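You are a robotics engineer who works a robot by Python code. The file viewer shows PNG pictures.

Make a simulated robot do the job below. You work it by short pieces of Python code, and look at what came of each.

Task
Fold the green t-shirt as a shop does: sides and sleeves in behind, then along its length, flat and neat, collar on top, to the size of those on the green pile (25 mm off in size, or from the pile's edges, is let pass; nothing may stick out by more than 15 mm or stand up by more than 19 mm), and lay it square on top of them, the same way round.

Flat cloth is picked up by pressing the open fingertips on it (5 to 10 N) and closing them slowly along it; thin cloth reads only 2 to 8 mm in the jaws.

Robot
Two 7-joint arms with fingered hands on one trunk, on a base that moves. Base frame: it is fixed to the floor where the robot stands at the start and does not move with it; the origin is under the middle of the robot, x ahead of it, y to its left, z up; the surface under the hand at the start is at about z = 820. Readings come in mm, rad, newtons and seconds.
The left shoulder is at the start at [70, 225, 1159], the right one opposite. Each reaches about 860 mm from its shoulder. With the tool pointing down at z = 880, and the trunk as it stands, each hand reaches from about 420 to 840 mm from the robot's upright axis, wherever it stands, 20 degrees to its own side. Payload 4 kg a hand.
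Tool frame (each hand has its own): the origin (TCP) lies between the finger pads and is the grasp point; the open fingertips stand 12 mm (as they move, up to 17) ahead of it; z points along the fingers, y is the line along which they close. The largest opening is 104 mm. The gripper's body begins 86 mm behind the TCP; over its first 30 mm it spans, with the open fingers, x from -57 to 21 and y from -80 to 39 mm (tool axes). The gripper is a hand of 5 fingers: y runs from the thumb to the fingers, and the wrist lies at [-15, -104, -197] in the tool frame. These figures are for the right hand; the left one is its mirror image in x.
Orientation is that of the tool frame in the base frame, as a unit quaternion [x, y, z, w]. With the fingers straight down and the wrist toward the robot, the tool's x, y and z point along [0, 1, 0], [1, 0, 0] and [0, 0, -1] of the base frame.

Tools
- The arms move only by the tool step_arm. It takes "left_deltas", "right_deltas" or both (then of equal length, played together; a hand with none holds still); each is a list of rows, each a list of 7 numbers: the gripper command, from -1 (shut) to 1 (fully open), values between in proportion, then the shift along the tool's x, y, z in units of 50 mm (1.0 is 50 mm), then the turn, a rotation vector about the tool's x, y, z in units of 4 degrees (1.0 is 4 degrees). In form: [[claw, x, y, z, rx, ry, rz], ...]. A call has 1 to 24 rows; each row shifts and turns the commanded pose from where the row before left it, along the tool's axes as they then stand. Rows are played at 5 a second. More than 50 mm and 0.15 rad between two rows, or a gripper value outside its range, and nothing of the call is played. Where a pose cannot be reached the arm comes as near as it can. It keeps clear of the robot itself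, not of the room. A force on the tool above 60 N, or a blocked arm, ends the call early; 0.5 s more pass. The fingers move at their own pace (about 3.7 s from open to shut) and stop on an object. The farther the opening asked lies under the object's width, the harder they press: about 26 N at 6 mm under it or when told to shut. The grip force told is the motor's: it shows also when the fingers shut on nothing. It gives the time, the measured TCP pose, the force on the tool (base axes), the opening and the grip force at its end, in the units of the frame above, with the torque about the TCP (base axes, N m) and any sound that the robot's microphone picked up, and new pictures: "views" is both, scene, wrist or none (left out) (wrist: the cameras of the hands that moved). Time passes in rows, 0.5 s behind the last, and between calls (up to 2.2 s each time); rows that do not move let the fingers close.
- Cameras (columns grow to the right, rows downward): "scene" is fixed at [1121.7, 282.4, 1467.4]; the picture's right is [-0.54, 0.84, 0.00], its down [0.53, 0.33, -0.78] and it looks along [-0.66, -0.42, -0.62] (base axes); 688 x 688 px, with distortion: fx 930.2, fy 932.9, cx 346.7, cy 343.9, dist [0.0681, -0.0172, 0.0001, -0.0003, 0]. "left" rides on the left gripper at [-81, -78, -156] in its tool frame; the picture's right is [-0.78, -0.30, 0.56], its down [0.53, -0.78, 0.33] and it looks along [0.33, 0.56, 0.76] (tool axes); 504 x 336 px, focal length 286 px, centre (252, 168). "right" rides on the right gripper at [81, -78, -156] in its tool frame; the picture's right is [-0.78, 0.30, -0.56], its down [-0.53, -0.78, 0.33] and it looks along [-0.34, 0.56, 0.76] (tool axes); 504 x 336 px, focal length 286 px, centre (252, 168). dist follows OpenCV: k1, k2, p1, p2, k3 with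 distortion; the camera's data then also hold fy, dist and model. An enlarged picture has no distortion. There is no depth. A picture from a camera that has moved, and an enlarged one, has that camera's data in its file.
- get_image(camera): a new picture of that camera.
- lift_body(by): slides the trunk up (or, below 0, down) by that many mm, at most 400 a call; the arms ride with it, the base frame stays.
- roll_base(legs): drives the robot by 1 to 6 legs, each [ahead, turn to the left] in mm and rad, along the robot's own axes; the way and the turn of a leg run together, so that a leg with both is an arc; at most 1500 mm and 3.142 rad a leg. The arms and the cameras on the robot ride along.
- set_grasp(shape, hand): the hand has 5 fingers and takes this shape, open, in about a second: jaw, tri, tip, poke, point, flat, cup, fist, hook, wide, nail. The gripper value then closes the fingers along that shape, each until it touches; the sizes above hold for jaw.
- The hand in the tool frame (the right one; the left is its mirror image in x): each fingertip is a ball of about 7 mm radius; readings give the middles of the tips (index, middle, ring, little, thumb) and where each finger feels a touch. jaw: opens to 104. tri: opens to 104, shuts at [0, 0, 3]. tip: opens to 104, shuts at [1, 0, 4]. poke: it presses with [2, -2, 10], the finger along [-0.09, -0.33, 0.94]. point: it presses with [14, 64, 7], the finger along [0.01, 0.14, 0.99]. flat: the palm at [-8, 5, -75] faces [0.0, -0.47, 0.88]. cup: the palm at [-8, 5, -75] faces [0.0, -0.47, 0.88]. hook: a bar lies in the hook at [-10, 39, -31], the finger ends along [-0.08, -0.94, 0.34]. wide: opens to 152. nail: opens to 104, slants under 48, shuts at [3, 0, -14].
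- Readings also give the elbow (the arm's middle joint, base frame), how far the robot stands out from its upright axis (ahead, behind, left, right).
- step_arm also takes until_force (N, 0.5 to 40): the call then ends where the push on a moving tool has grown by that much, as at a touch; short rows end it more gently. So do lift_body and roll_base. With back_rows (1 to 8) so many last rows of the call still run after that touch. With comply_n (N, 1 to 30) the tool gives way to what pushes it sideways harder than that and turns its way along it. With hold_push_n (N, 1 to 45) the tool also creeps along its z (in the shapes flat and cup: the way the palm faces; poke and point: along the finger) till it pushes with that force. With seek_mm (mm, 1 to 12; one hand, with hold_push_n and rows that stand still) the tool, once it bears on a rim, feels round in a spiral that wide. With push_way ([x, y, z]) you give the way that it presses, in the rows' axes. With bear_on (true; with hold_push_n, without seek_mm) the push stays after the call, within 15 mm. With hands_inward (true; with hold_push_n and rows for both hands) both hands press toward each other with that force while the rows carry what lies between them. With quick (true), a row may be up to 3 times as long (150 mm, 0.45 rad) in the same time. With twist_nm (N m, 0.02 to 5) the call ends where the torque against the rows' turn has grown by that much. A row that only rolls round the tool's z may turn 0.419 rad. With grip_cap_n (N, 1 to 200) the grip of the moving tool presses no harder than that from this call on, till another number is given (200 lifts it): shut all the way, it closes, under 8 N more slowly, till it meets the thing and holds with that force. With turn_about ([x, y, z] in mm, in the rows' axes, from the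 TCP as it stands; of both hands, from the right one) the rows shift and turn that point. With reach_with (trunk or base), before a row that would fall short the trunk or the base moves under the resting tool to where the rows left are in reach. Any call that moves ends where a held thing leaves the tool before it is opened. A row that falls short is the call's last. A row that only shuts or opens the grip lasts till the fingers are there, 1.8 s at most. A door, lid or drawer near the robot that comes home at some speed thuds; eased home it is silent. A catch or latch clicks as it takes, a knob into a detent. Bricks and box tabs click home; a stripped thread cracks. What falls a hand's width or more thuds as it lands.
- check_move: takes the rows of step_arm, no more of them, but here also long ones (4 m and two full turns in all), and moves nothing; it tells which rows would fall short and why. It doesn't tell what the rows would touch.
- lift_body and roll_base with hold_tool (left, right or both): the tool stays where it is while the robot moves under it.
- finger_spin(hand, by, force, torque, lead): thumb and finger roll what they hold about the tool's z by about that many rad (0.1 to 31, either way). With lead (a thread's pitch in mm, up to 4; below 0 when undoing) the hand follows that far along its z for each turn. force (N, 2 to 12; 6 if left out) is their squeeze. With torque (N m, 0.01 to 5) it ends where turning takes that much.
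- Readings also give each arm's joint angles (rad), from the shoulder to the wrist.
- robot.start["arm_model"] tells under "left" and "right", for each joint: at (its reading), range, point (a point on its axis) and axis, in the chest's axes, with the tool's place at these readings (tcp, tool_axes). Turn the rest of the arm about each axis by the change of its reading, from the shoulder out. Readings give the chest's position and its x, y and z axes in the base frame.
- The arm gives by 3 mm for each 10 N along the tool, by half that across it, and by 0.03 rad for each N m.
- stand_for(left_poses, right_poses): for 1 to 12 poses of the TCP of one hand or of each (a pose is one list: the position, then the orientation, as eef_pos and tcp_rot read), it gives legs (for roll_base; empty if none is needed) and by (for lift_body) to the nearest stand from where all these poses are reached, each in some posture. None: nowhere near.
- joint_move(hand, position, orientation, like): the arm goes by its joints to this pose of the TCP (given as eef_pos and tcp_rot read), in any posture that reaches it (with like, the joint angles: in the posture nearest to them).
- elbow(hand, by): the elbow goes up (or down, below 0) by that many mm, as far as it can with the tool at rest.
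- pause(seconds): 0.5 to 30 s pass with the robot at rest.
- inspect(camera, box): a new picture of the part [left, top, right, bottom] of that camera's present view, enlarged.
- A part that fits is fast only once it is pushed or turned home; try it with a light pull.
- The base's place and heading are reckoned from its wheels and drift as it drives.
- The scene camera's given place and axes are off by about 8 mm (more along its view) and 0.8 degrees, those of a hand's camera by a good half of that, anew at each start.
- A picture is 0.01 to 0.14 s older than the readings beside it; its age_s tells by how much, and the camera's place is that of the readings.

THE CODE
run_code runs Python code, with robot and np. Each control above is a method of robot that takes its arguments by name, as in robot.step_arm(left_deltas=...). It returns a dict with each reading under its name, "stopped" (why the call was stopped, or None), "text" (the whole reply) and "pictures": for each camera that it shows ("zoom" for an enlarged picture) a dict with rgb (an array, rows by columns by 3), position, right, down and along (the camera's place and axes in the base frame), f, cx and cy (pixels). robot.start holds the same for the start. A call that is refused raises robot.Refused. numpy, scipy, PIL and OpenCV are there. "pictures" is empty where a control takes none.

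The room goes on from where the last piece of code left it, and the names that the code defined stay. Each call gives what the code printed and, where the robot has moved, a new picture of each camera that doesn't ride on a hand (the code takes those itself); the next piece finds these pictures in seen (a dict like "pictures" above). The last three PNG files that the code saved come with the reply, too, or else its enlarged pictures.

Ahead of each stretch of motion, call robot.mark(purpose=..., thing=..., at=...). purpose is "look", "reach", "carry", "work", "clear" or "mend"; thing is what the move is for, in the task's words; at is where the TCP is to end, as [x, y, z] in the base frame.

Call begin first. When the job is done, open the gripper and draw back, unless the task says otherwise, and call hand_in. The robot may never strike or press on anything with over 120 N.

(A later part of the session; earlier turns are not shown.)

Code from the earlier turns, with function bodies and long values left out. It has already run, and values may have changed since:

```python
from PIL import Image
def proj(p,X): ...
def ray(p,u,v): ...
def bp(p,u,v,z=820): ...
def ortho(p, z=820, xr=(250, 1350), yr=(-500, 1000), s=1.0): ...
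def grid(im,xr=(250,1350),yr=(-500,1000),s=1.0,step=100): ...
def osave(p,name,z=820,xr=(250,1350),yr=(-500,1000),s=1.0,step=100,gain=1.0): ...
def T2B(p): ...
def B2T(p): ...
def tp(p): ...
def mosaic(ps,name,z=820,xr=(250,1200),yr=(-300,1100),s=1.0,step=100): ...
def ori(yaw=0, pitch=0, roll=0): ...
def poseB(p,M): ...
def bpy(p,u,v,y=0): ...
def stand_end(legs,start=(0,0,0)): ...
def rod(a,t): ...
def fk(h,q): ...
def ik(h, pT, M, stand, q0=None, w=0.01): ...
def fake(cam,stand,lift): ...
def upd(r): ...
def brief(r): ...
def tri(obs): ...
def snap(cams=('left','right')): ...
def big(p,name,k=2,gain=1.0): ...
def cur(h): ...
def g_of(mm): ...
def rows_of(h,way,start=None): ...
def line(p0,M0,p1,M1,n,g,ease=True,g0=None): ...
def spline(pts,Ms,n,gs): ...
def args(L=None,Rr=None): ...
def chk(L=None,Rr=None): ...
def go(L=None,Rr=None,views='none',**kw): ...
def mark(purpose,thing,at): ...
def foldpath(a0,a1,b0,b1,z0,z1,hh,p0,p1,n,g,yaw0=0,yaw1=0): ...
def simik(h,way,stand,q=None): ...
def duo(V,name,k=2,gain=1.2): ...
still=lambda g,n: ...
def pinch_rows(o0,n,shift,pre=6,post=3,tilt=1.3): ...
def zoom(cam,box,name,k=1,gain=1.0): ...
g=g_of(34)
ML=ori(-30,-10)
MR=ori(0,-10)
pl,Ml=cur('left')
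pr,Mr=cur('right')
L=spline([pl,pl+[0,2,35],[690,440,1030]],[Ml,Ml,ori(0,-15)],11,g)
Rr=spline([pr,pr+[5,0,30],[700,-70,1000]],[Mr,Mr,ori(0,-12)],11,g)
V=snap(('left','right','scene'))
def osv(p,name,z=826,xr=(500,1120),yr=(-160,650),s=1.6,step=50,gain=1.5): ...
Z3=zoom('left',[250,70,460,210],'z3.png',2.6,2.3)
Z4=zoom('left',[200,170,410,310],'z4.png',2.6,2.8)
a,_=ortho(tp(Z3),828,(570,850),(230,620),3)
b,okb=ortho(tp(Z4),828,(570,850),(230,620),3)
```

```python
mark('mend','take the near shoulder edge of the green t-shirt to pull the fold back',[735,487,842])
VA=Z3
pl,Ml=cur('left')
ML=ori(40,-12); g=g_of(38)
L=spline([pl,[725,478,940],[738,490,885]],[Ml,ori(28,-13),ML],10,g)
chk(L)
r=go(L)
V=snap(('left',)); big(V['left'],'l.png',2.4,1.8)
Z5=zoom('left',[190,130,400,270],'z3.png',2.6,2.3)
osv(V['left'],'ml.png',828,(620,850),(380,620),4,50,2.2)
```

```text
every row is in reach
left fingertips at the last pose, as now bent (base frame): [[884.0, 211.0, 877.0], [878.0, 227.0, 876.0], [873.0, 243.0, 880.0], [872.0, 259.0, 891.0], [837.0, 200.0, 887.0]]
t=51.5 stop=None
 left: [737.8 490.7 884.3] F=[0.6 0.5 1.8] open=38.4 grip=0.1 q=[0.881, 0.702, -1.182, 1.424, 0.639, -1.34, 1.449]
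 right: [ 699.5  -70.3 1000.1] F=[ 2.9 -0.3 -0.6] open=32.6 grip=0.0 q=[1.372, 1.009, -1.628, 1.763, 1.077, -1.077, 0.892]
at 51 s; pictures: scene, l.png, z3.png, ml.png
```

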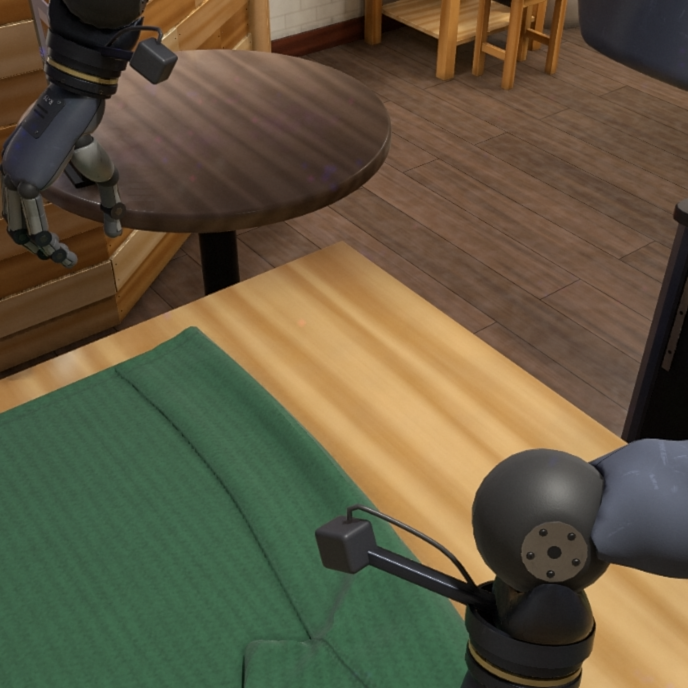

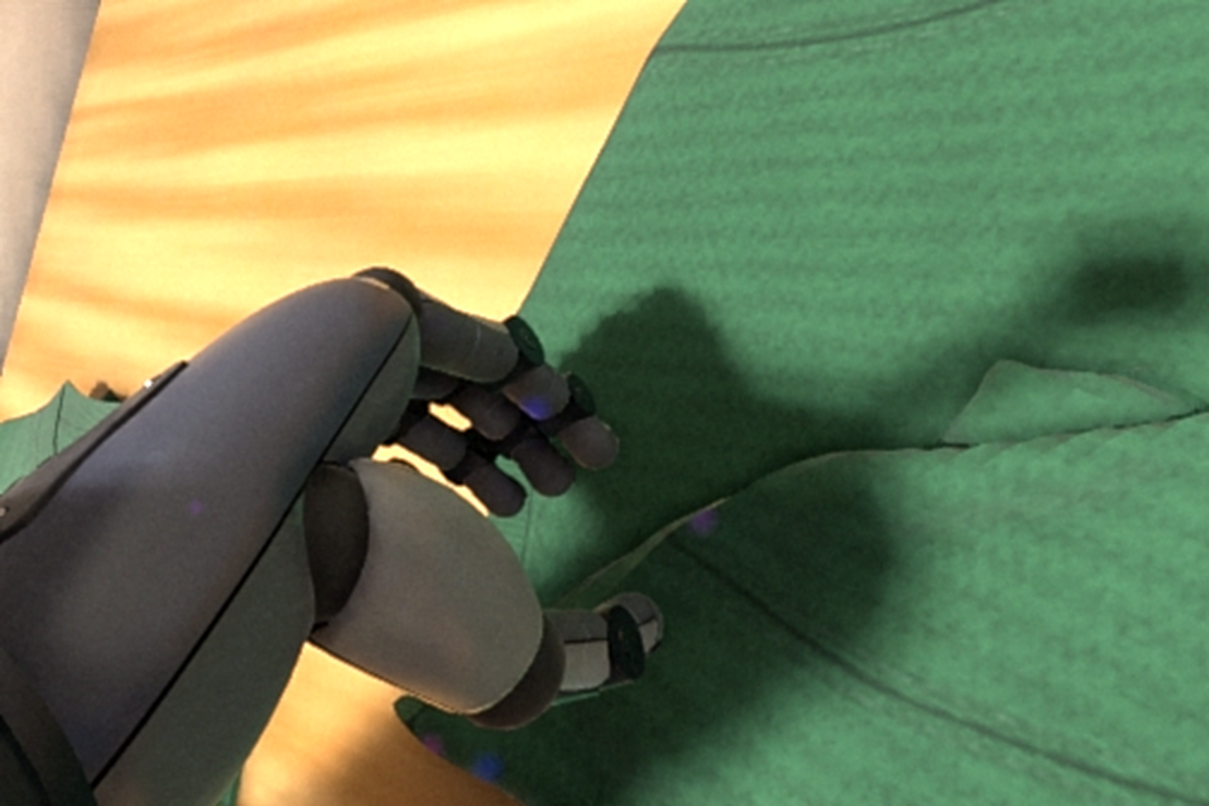

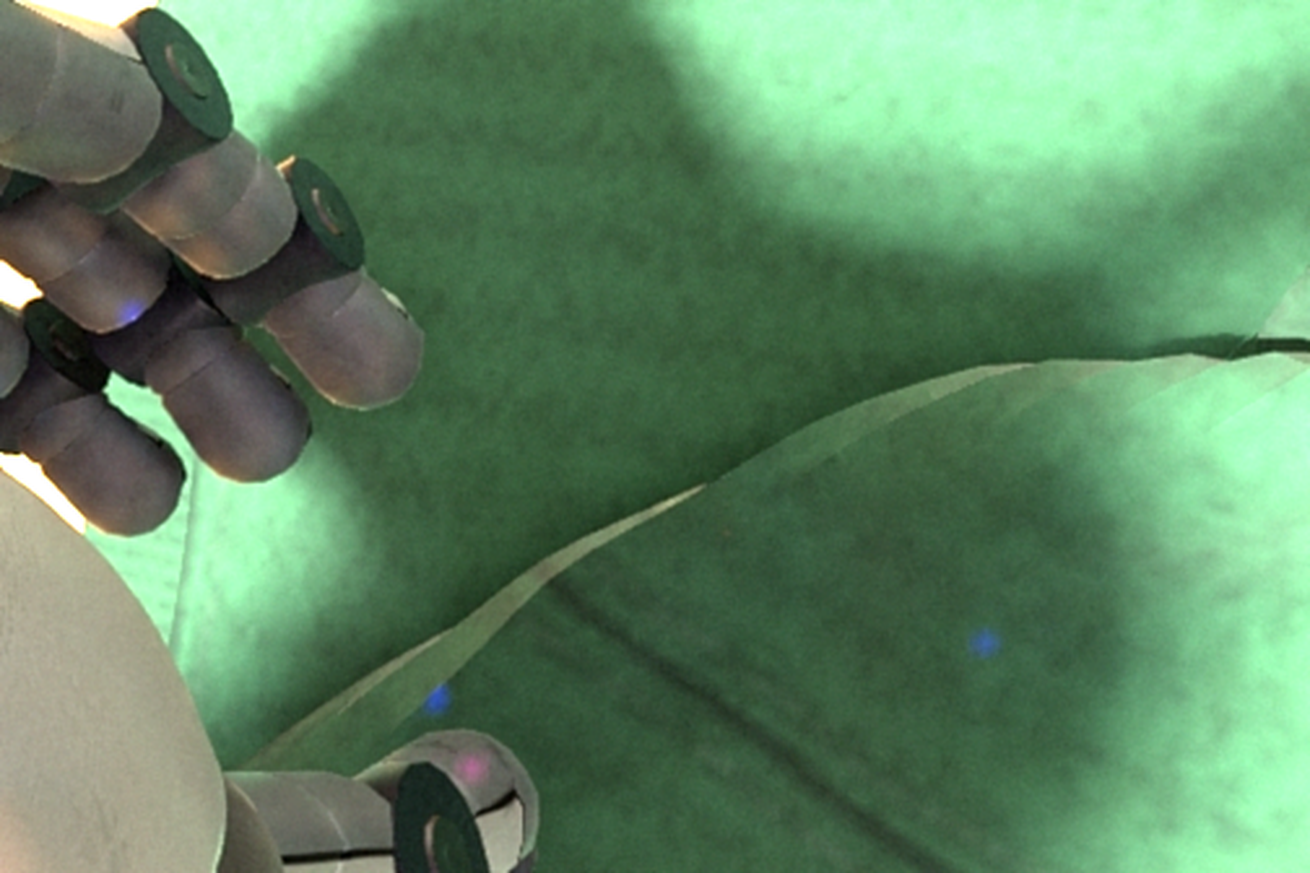

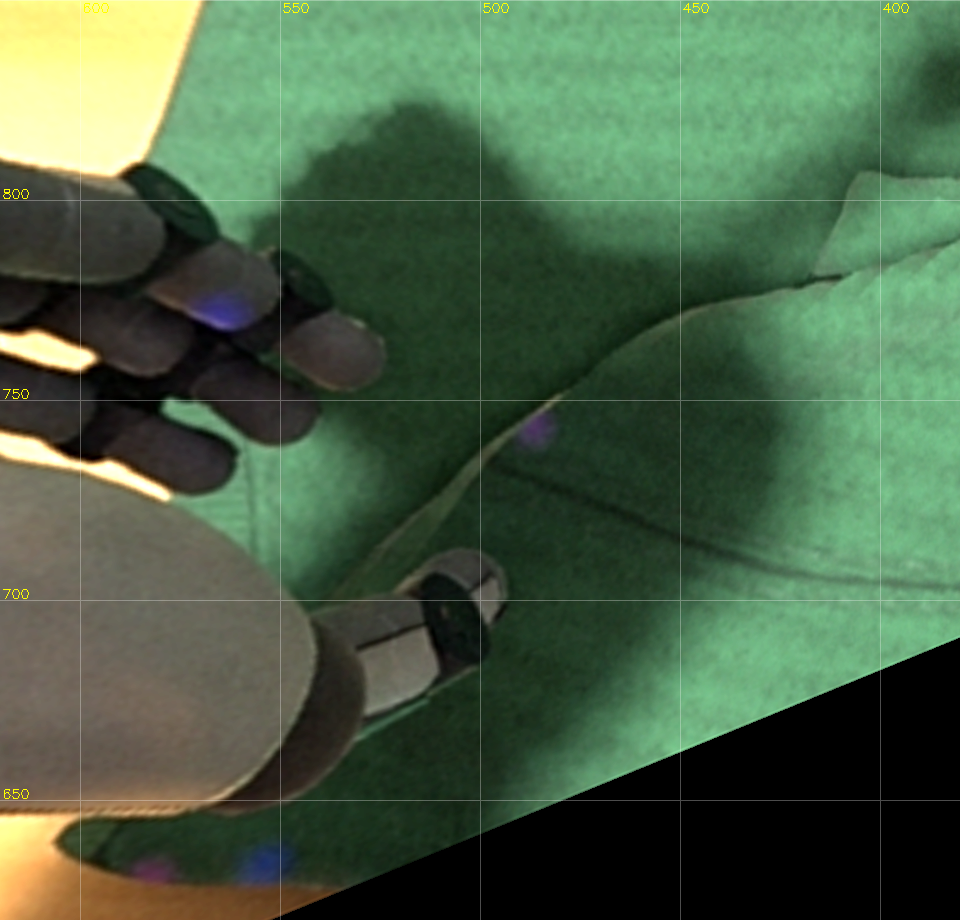

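```python
pl,Ml=cur('left'); g=g_of(27)
ML=ori(40,1.3)
r=go(line(pl,Ml,[727,474,841],ML,7,g))
rw=[[g,0,0,0,0,0,0]]*8
r=upd(robot.step_arm(left_deltas=rw,hold_push_n=6,views='none')); brief(r)
V=snap(('left',)); big(V['left'],'l0.png',2,1.8)
rw=pinch_rows(27,8,0,pre=4,post=3,tilt=0)
r=upd(robot.step_arm(left_deltas=rw,hold_push_n=6,views='none')); brief(r)
V=snap(('left',)); big(V['left'],'l.png',2,1.8)
Z5=zoom('left',[190,150,370,270],'z3.png',2.4,2.3)
```

```text
t=53.1 stop=None
 left: [727.  473.5 842. ] F=[0.2 1.3 1.9] open=27.5 grip=0.1 q=[0.794, 0.649, -1.299, 1.473, 0.295, -1.328, 1.709]
 right: [ 699.6  -70.4 1000. ] F=[ 2.7 -0.1 -1.2] open=32.6 grip=0.0 q=[1.37, 1.007, -1.628, 1.763, 1.075, -1.075, 0.892]
t=54.9 stop=None
 left: [727.1 473.5 835.8] F=[-1.1  0.   5.1] open=27.5 grip=0.0 q=[0.787, 0.641, -1.299, 1.452, 0.29, -1.312, 1.709]
 right: [ 699.1  -70.6 1000.3] F=[ 2.7 -0.2 -1.2] open=32.6 grip=0.2 q=[1.37, 1.007, -1.628, 1.763, 1.075, -1.075, 0.892]
t=59.4 stop=None
 left: [728.1 473.8 833.9] F=[0.4 0.6 6.2] open=4.1 grip=25.9 q=[0.784, 0.635, -1.302, 1.445, 0.276, -1.309, 1.716]
 right: [ 699.1  -70.6 1000.2] F=[ 2.7 -0.4 -1.4] open=32.6 grip=0.1 q=[1.37, 1.007, -1.628, 1.763, 1.075, -1.075, 0.892]
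at 60 s; pictures: scene, l0.png, l.png, z3.png
```

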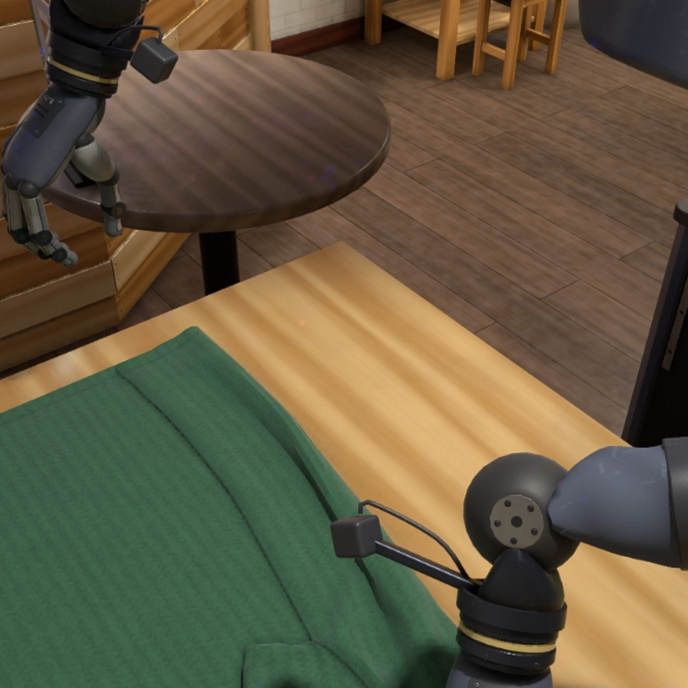

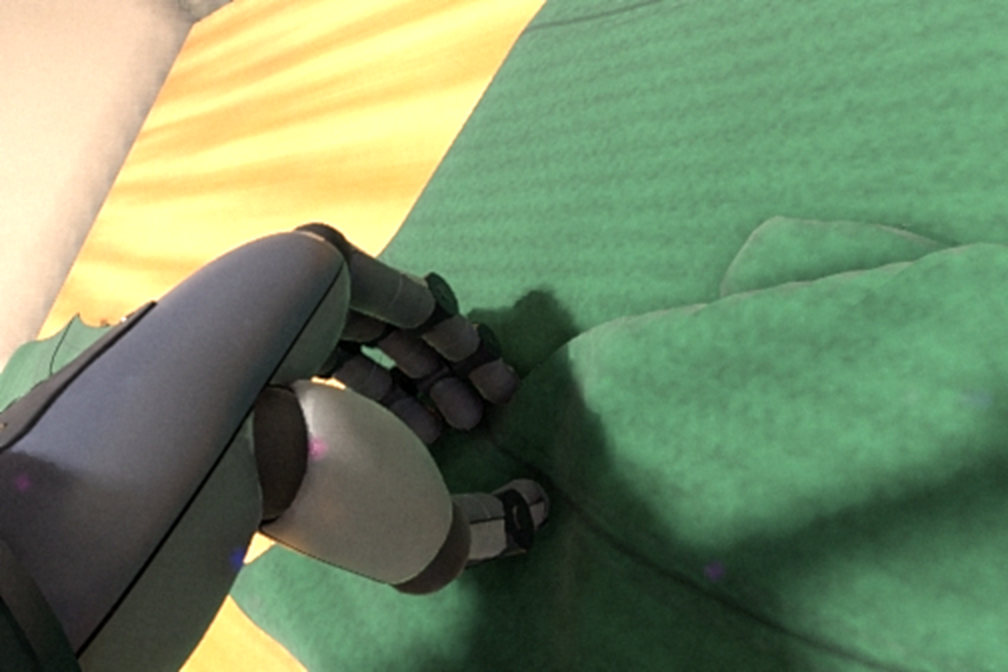

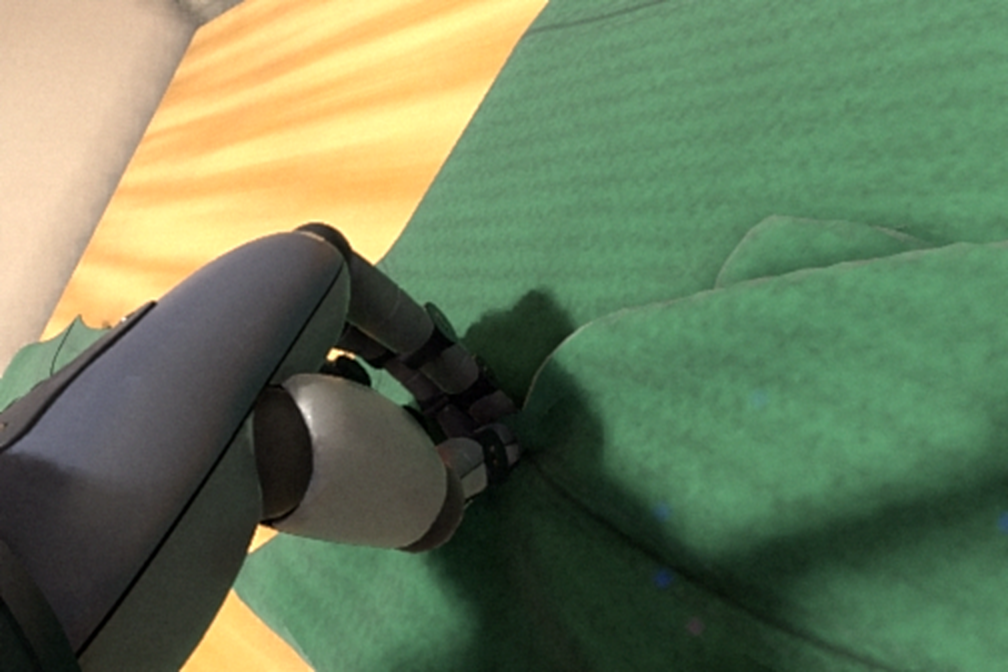

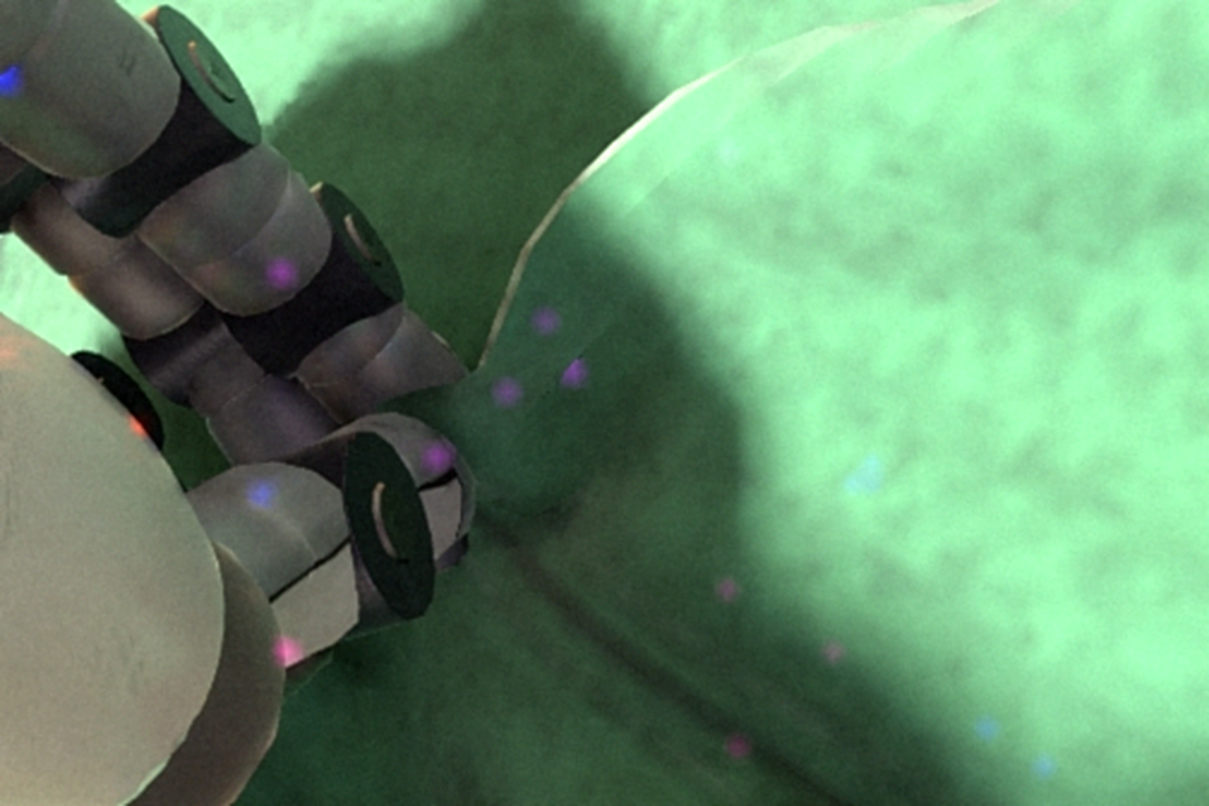

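```python
mark('mend','draw the near shoulder of the green t-shirt back to the fold line',[638,506,866])
pl,Ml=cur('left')
L=spline([pl,[722,476,862],[680,492,882],[636,506,868]],[Ml,ori(41,0),ori(46,0),ori(50,0)],14,-1)
r=go(L)
V=snap(('left','scene')); big(V['left'],'l.png',2.4,1.8)
osv(V['left'],'ml.png',828,(540,850),(300,650),3,50,2.2); osv(V['scene'],'ms.png',826,(500,850),(-160,500))
```

```text
t=62.9 stop=None
 left: [635.2 505.9 865.9] F=[ 0.5 -0.1  0.9] open=3.0 grip=25.6 q=[0.674, 0.846, -1.248, 1.827, 0.302, -1.552, 1.908]
 right: [ 699.4  -70.2 1000.2] F=[ 2.8 -0.7 -0.5] open=32.6 grip=0.1 q=[1.37, 1.007, -1.628, 1.763, 1.075, -1.075, 0.892]
at 63 s; pictures: scene, l.png, ml.png, ms.png
```

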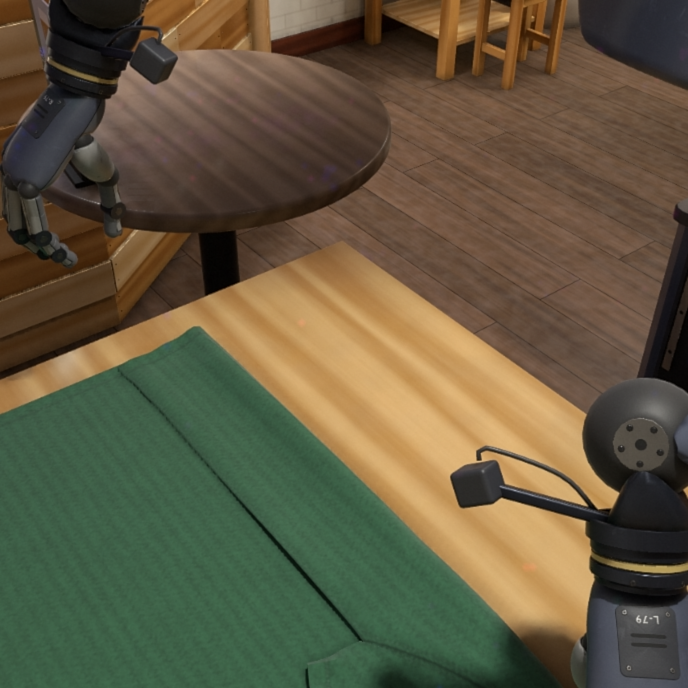

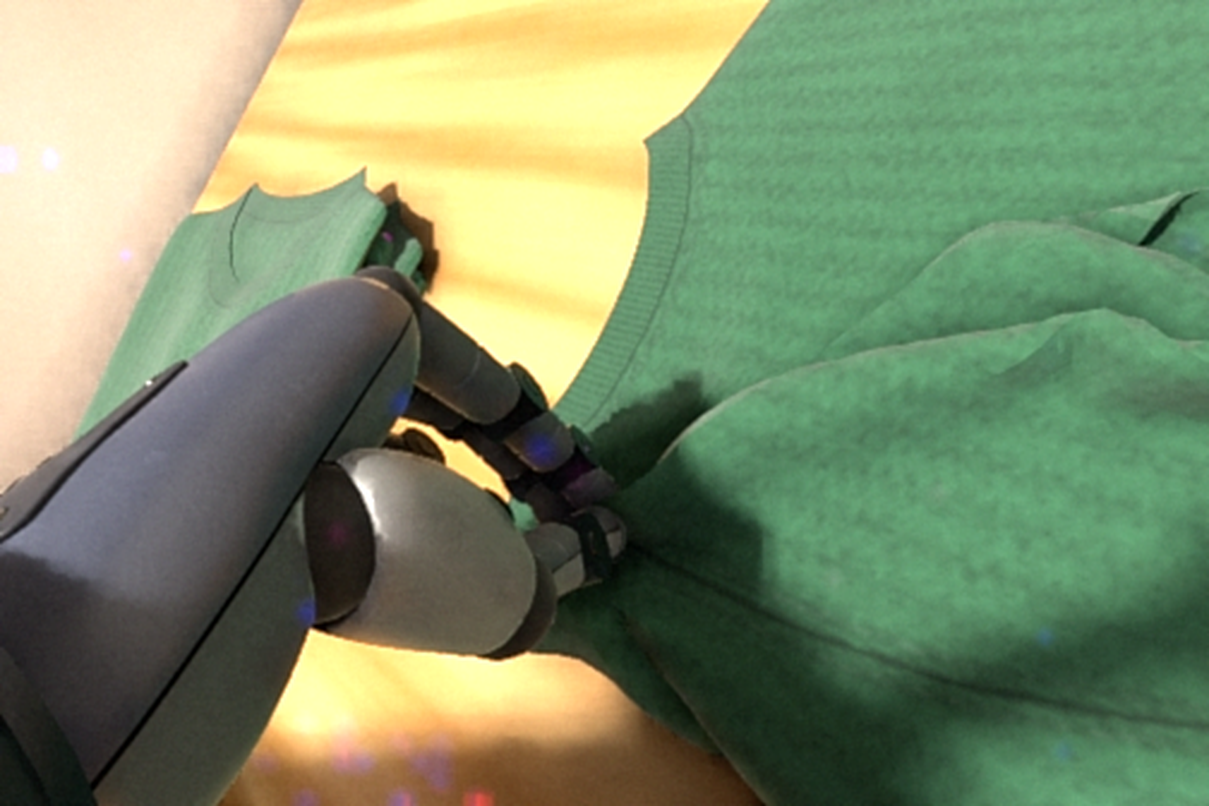

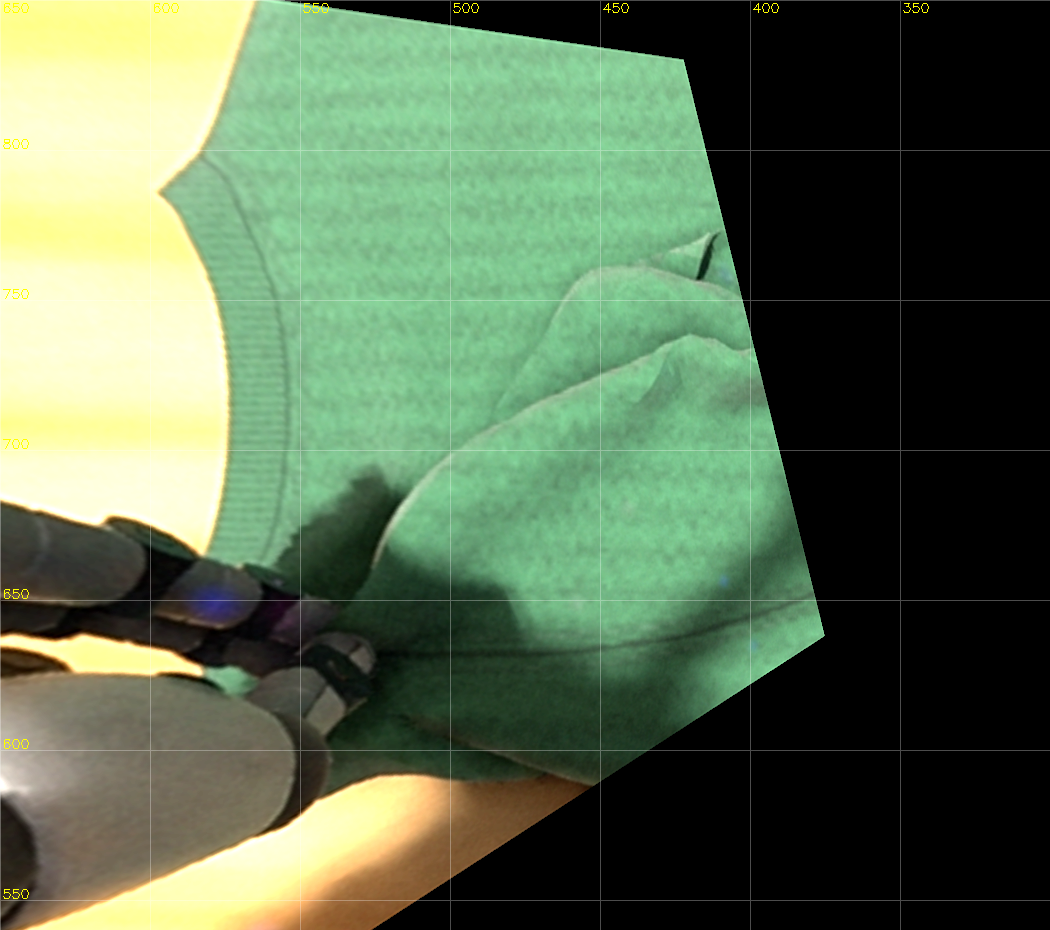

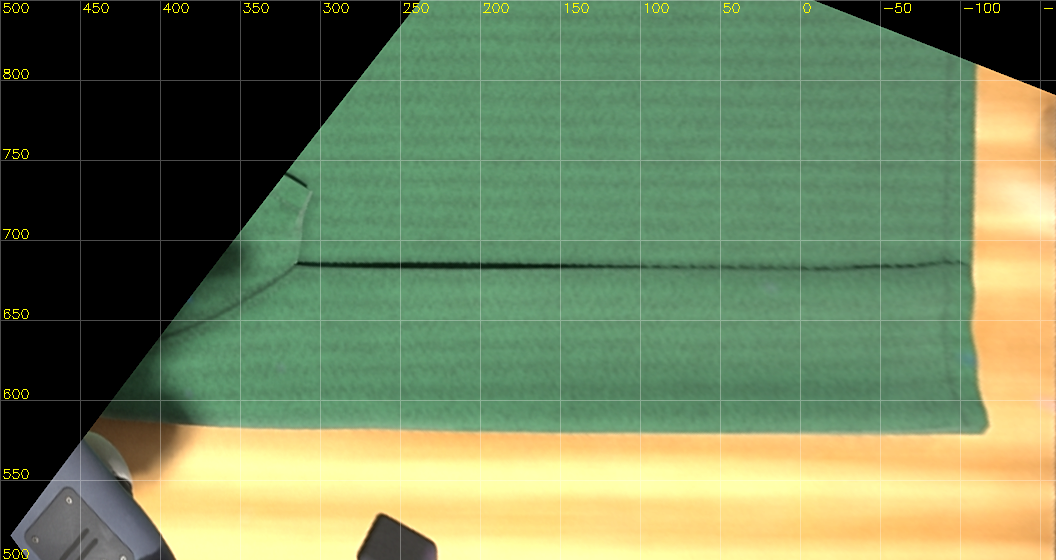

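```python
pl,Ml=cur('left'); g=g_of(27)
ML=ori(52,-8)
L=line(pl,Ml,[641,508,840],ML,6,-1)+line([641,508,840],ML,[646,515,841],ML,5,g,g0=g_of(6))
r=go(L)
mark('clear','near shoulder of the green t-shirt',[680,500,980])
pl,Ml=cur('left')
L=spline([pl,pl+[18,24,1],pl+[28,34,30],[670,500,975]],[Ml,Ml,ori(42,-10),ori(5,-18)],14,g)
r=go(L)
V=snap(('left','scene')); big(V['left'],'l.png',2.4,1.8)
Z3=zoom('left',[250,70,490,230],'z3.png',2.6,2.3)
osv(V['left'],'ml.png',828,(540,850),(250,650),3,50,2.2)
```

```text
t=65.7 stop=None
 left: [646.5 515.3 841. ] F=[ 1.4 -1.  -0.8] open=24.8 grip=0.1 q=[0.667, 0.838, -1.192, 1.686, 0.45, -1.424, 1.829]
 right: [ 699.5  -70.3 1000.1] F=[ 2.8 -0.7 -0.5] open=32.6 grip=0.0 q=[1.37, 1.007, -1.628, 1.763, 1.075, -1.075, 0.892]
t=69.0 stop=None
 left: [670.1 499.3 975.3] F=[-0.5  1.5 -2.4] open=24.9 grip=0.1 q=[0.969, 0.991, -1.164, 1.773, 0.997, -1.306, 0.852]
 right: [699.7 -70.3 999.8] F=[ 2.7 -1.7 -0.6] open=32.6 grip=0.0 q=[1.368, 1.007, -1.628, 1.761, 1.075, -1.073, 0.892]
at 69 s; pictures: scene, l.png, z3.png, ml.png
```

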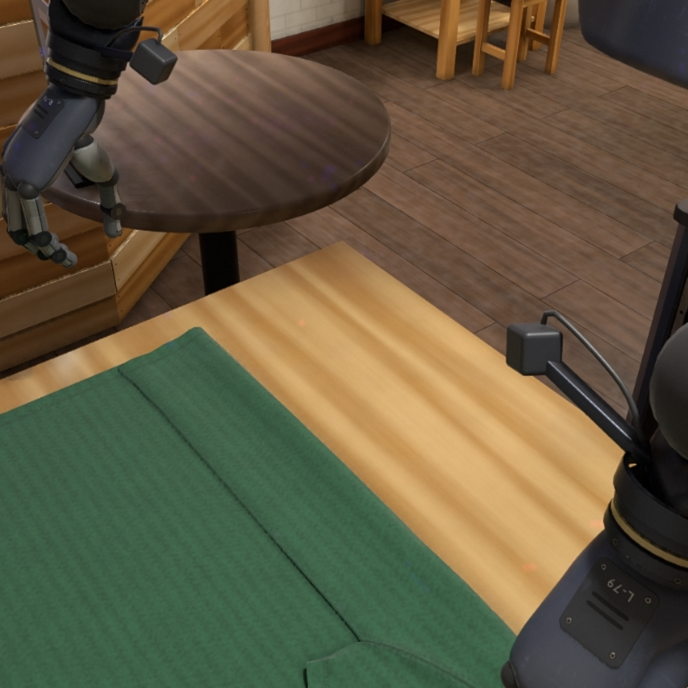

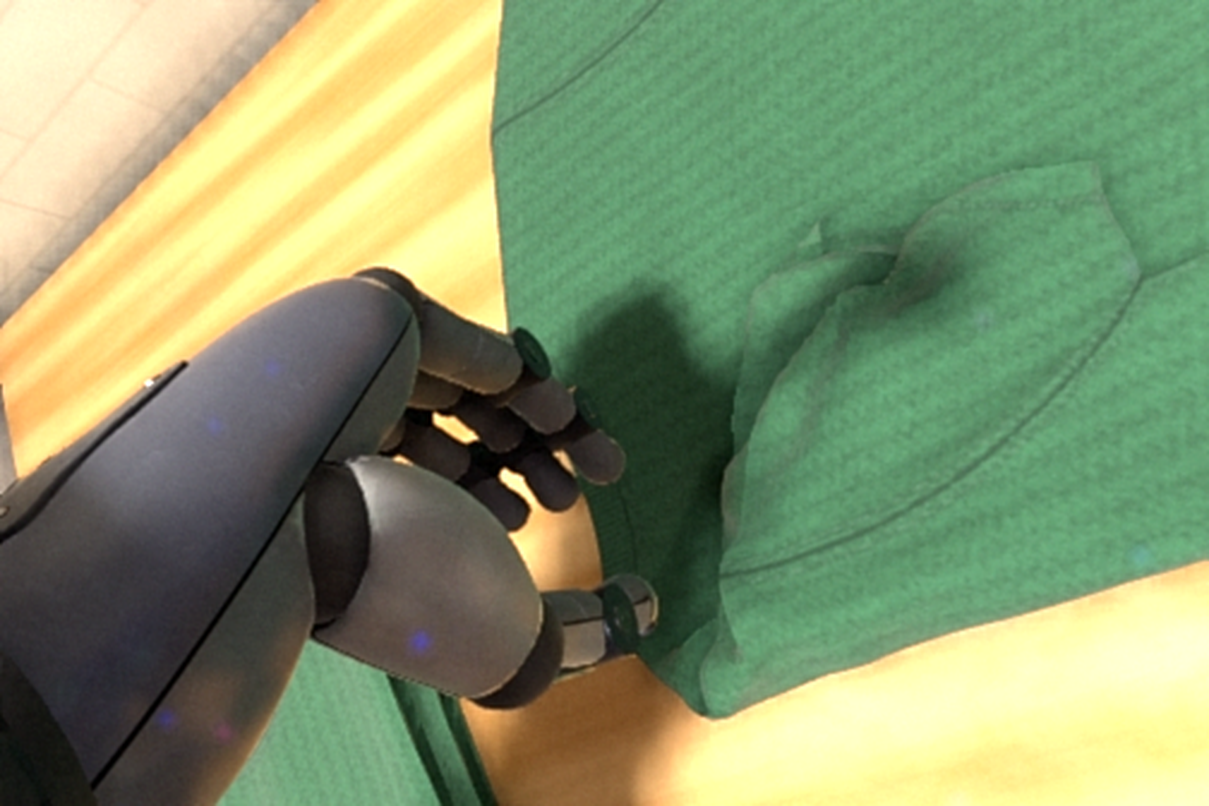

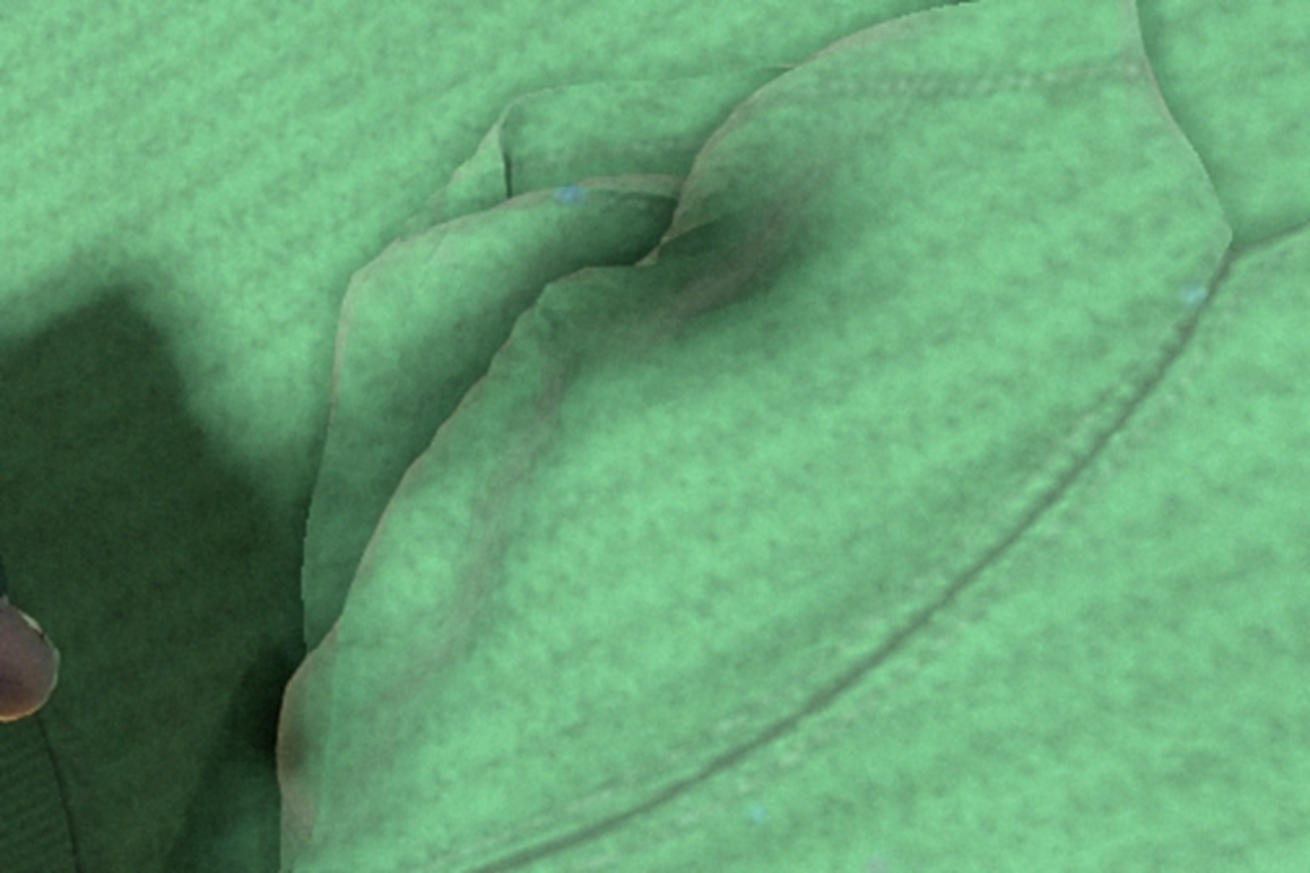

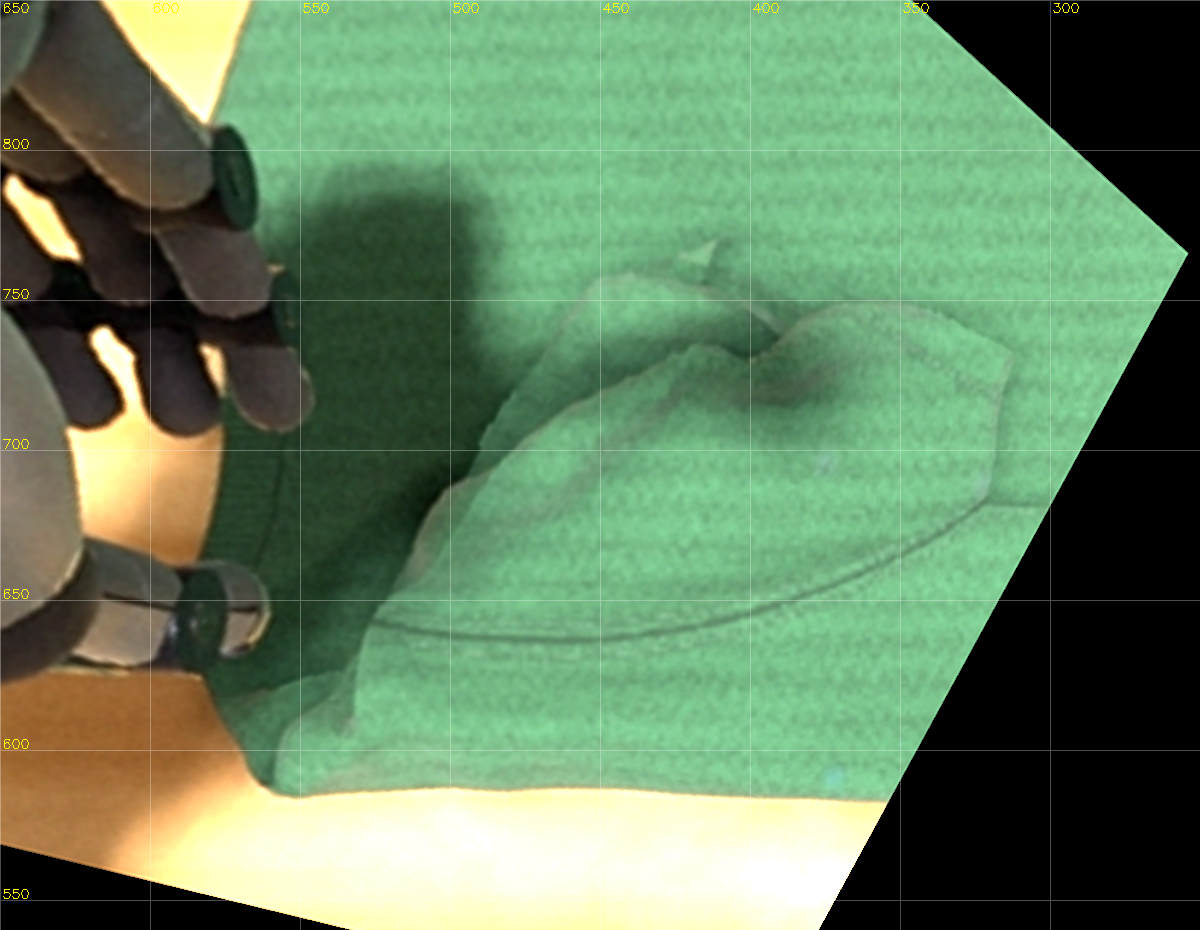

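```python
mark('mend','pull the near sleeve tip of the green t-shirt out flat',[745,440,840])
VA=V['left']; ZA=Z3
pl,Ml=cur('left')
ML=ori(0,-22); g=g_of(27)
L=spline([pl,[735,470,930],[765,450,895]],[Ml,ori(2,-20),ML],7,g)
r=go(L)
V=snap(('left',)); big(V['left'],'l.png',2.4,1.8)
Z3=zoom('left',[220,160,460,320],'z3.png',2.6,2.3)
osv(V['left'],'ml.png',830,(620,850),(300,560),4,50,2.2)
```

```text
t=70.9 stop=None
 left: [764.7 450.7 894.8] F=[ 0.3 -0.6  0. ] open=24.9 grip=0.1 q=[1.009, 0.578, -1.206, 1.147, 0.991, -1.187, 0.555]
 right: [ 699.6  -70.  1000. ] F=[ 0.4 -0.2 -0.3] open=32.6 grip=0.0 q=[1.368, 1.007, -1.628, 1.761, 1.075, -1.073, 0.892]
at 71 s; pictures: scene, l.png, z3.png, ml.png
```

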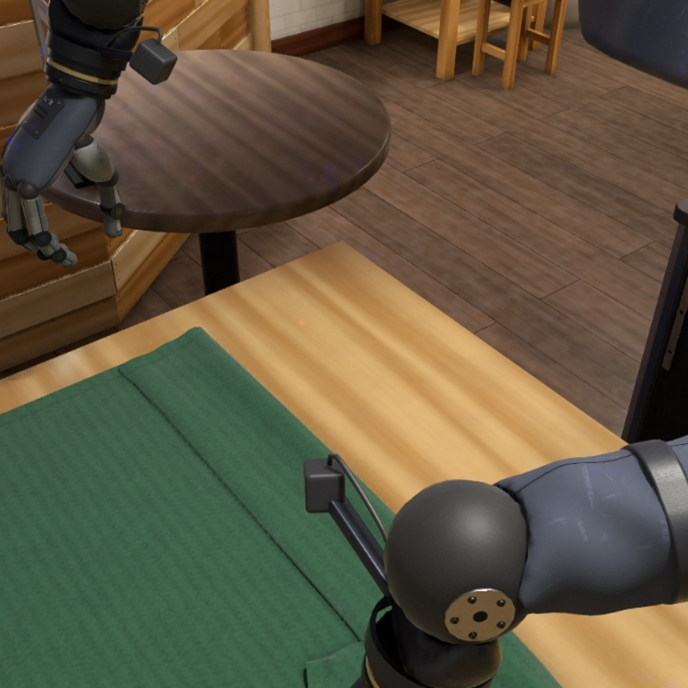

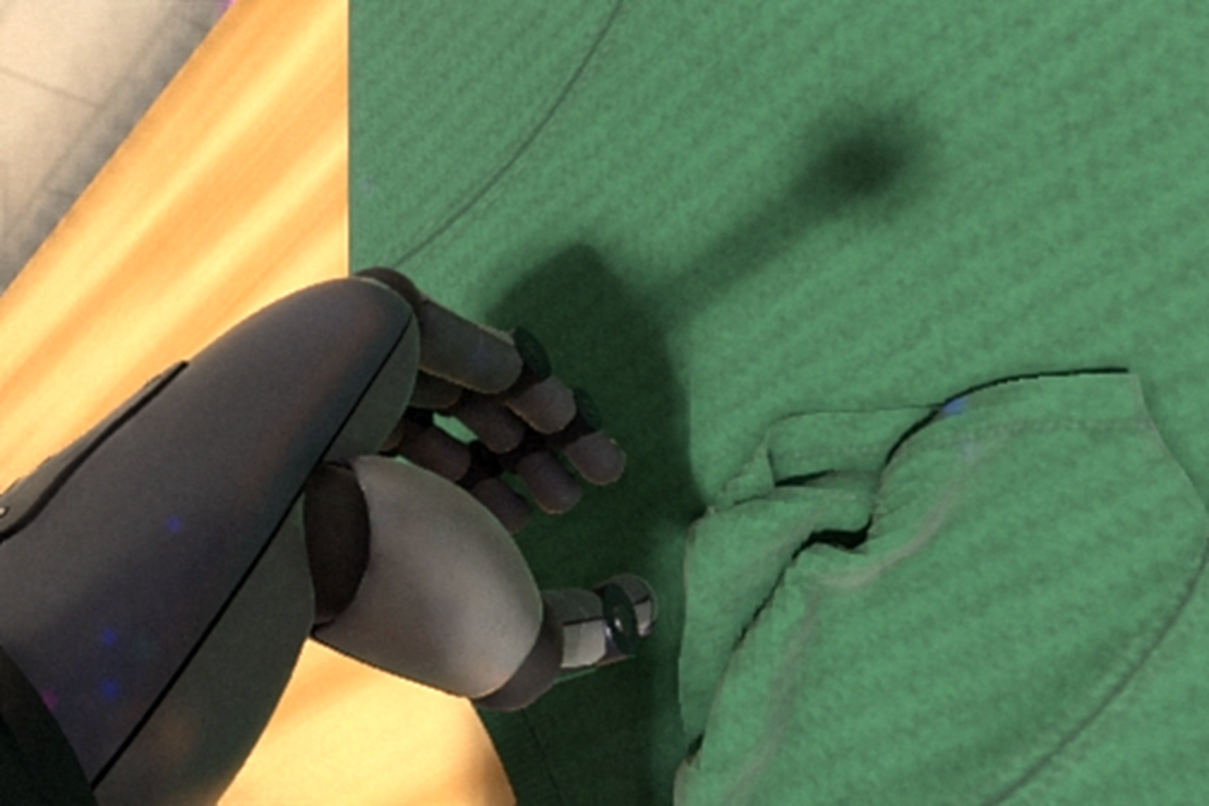

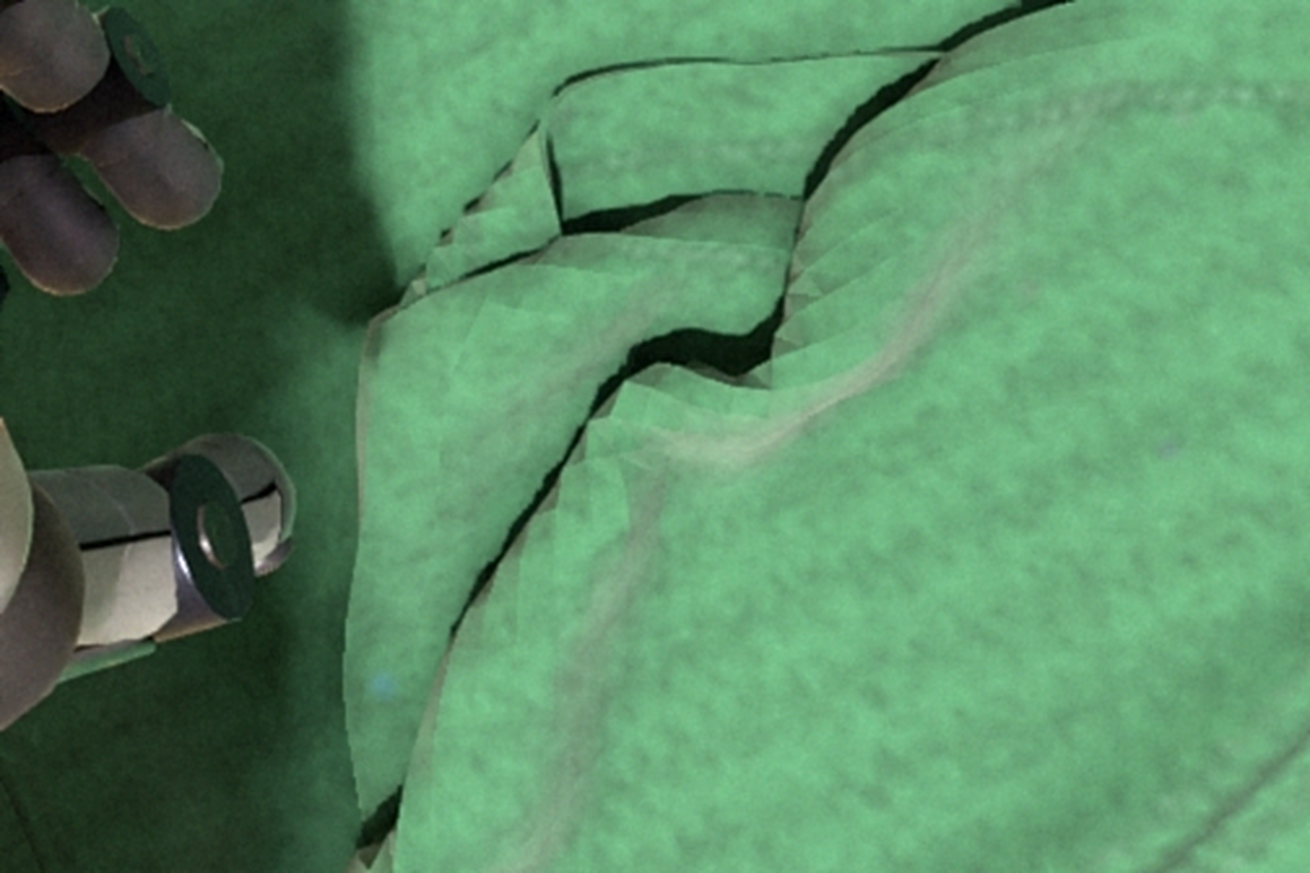

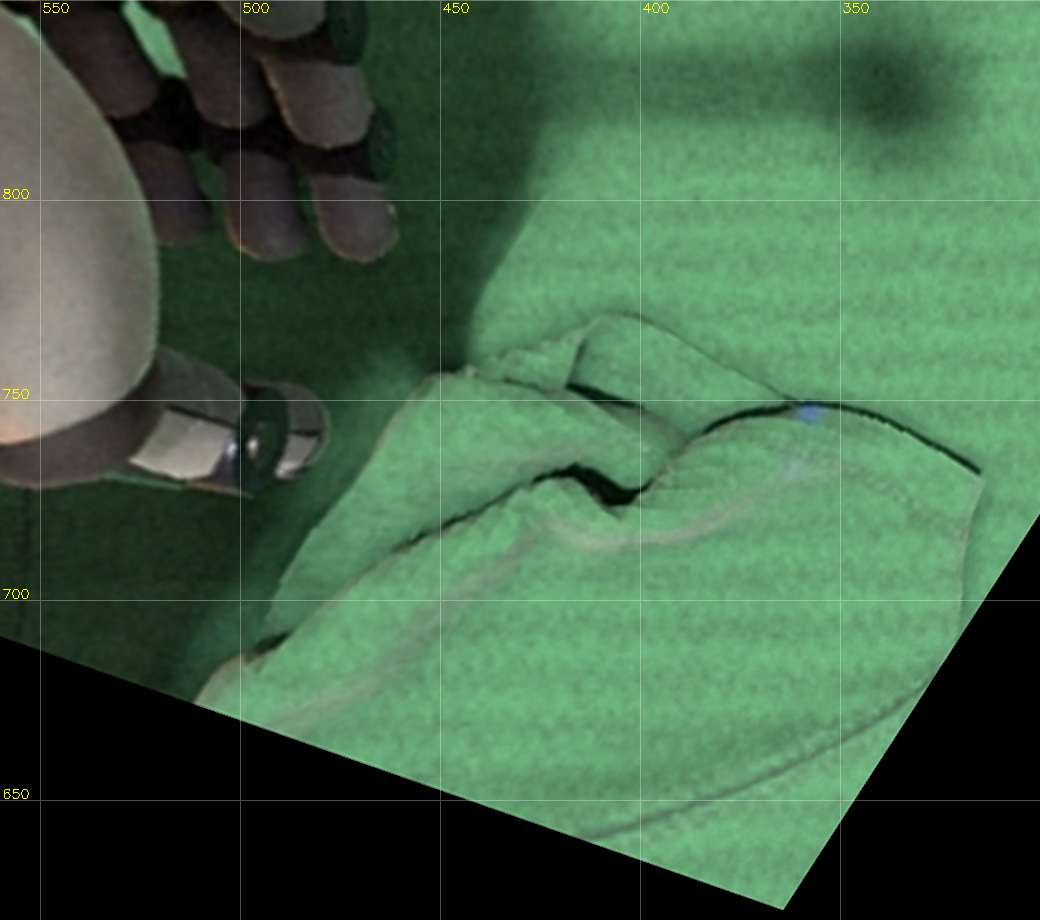

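```python
k=2.6
for n,a,b in [('peak',(545,290),(590,420)),('peak2',(590,268),(662,364)),('tip',(352,278),(372,322)),('crease',(500,125),(542,120)),('edge',(305,652),(360,815)),('cuffx',(790,68),(945,50))]:
    print(n,tri([(ZA,a[0]/k,a[1]/k),(Z3,b[0]/k,b[1]/k)]))
```

```text
peak (array([729. , 421. , 857.4]), [2.7, 2.7])
peak2 (array([730.6, 411.7, 846.9]), [1.8, 1.8])
tip (array([755.9, 450.6, 833.3]), [0.5, 0.5])
crease (array([768.9, 411.6, 830.9]), [0.6, 0.6])
edge (array([691.7, 494.2, 831. ]), [0.5, 0.5])
cuffx (array([749.2, 361.2, 827.8]), [1.1, 1.1])
at 71 s; pictures: none, as the robot has not moved
```

```python
pl,Ml=cur('left'); g=g_of(25)
ML=ori(-62,1.3)
L=spline([pl,[748,442,868],[742,439,842]],[Ml,ori(-52,-2),ML],13,g)
chk(L+[([745,445,925],ML,g),([803,418,842],ML,g)])
r=go(L)
r=upd(robot.step_arm(left_deltas=[[g,0,0,0,0,0,0]]*9+pinch_rows(25,8,0,pre=2,post=3,tilt=0),hold_push_n=6,views='none')); brief(r)
V=snap(('left',)); big(V['left'],'l.png',2,1.8)
```

```text
every row is in reach
left fingertips at the last pose, as now bent (base frame): [[895.0, 96.0, 839.0], [912.0, 99.0, 839.0], [929.0, 101.0, 843.0], [944.0, 102.0, 855.0], [895.0, 139.0, 839.0]]
t=73.8 stop=None
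 left: [742.4 439.  842.8] F=[2.8 0.7 0.3] open=24.2 grip=0.0 q=[0.791, 0.663, -1.063, 1.087, 1.644, -0.838, -1.038]
 right: [699.7 -70.3 999.8] F=[ 0.8 -0.4 -0.6] open=32.6 grip=0.0 q=[1.37, 1.007, -1.628, 1.763, 1.077, -1.075, 0.892]
t=78.9 stop=None
 left: [742.8 437.9 836.2] F=[ 2.5 -0.6  7.2] open=1.7 grip=26.1 q=[0.785, 0.644, -1.058, 1.052, 1.649, -0.838, -1.058]
 right: [ 698.9  -70.5 1000.2] F=[ 1.3 -0.3 -0.4] open=32.6 grip=0.0 q=[1.37, 1.007, -1.628, 1.763, 1.077, -1.075, 0.892]
at 79 s; pictures: scene, l.png
```

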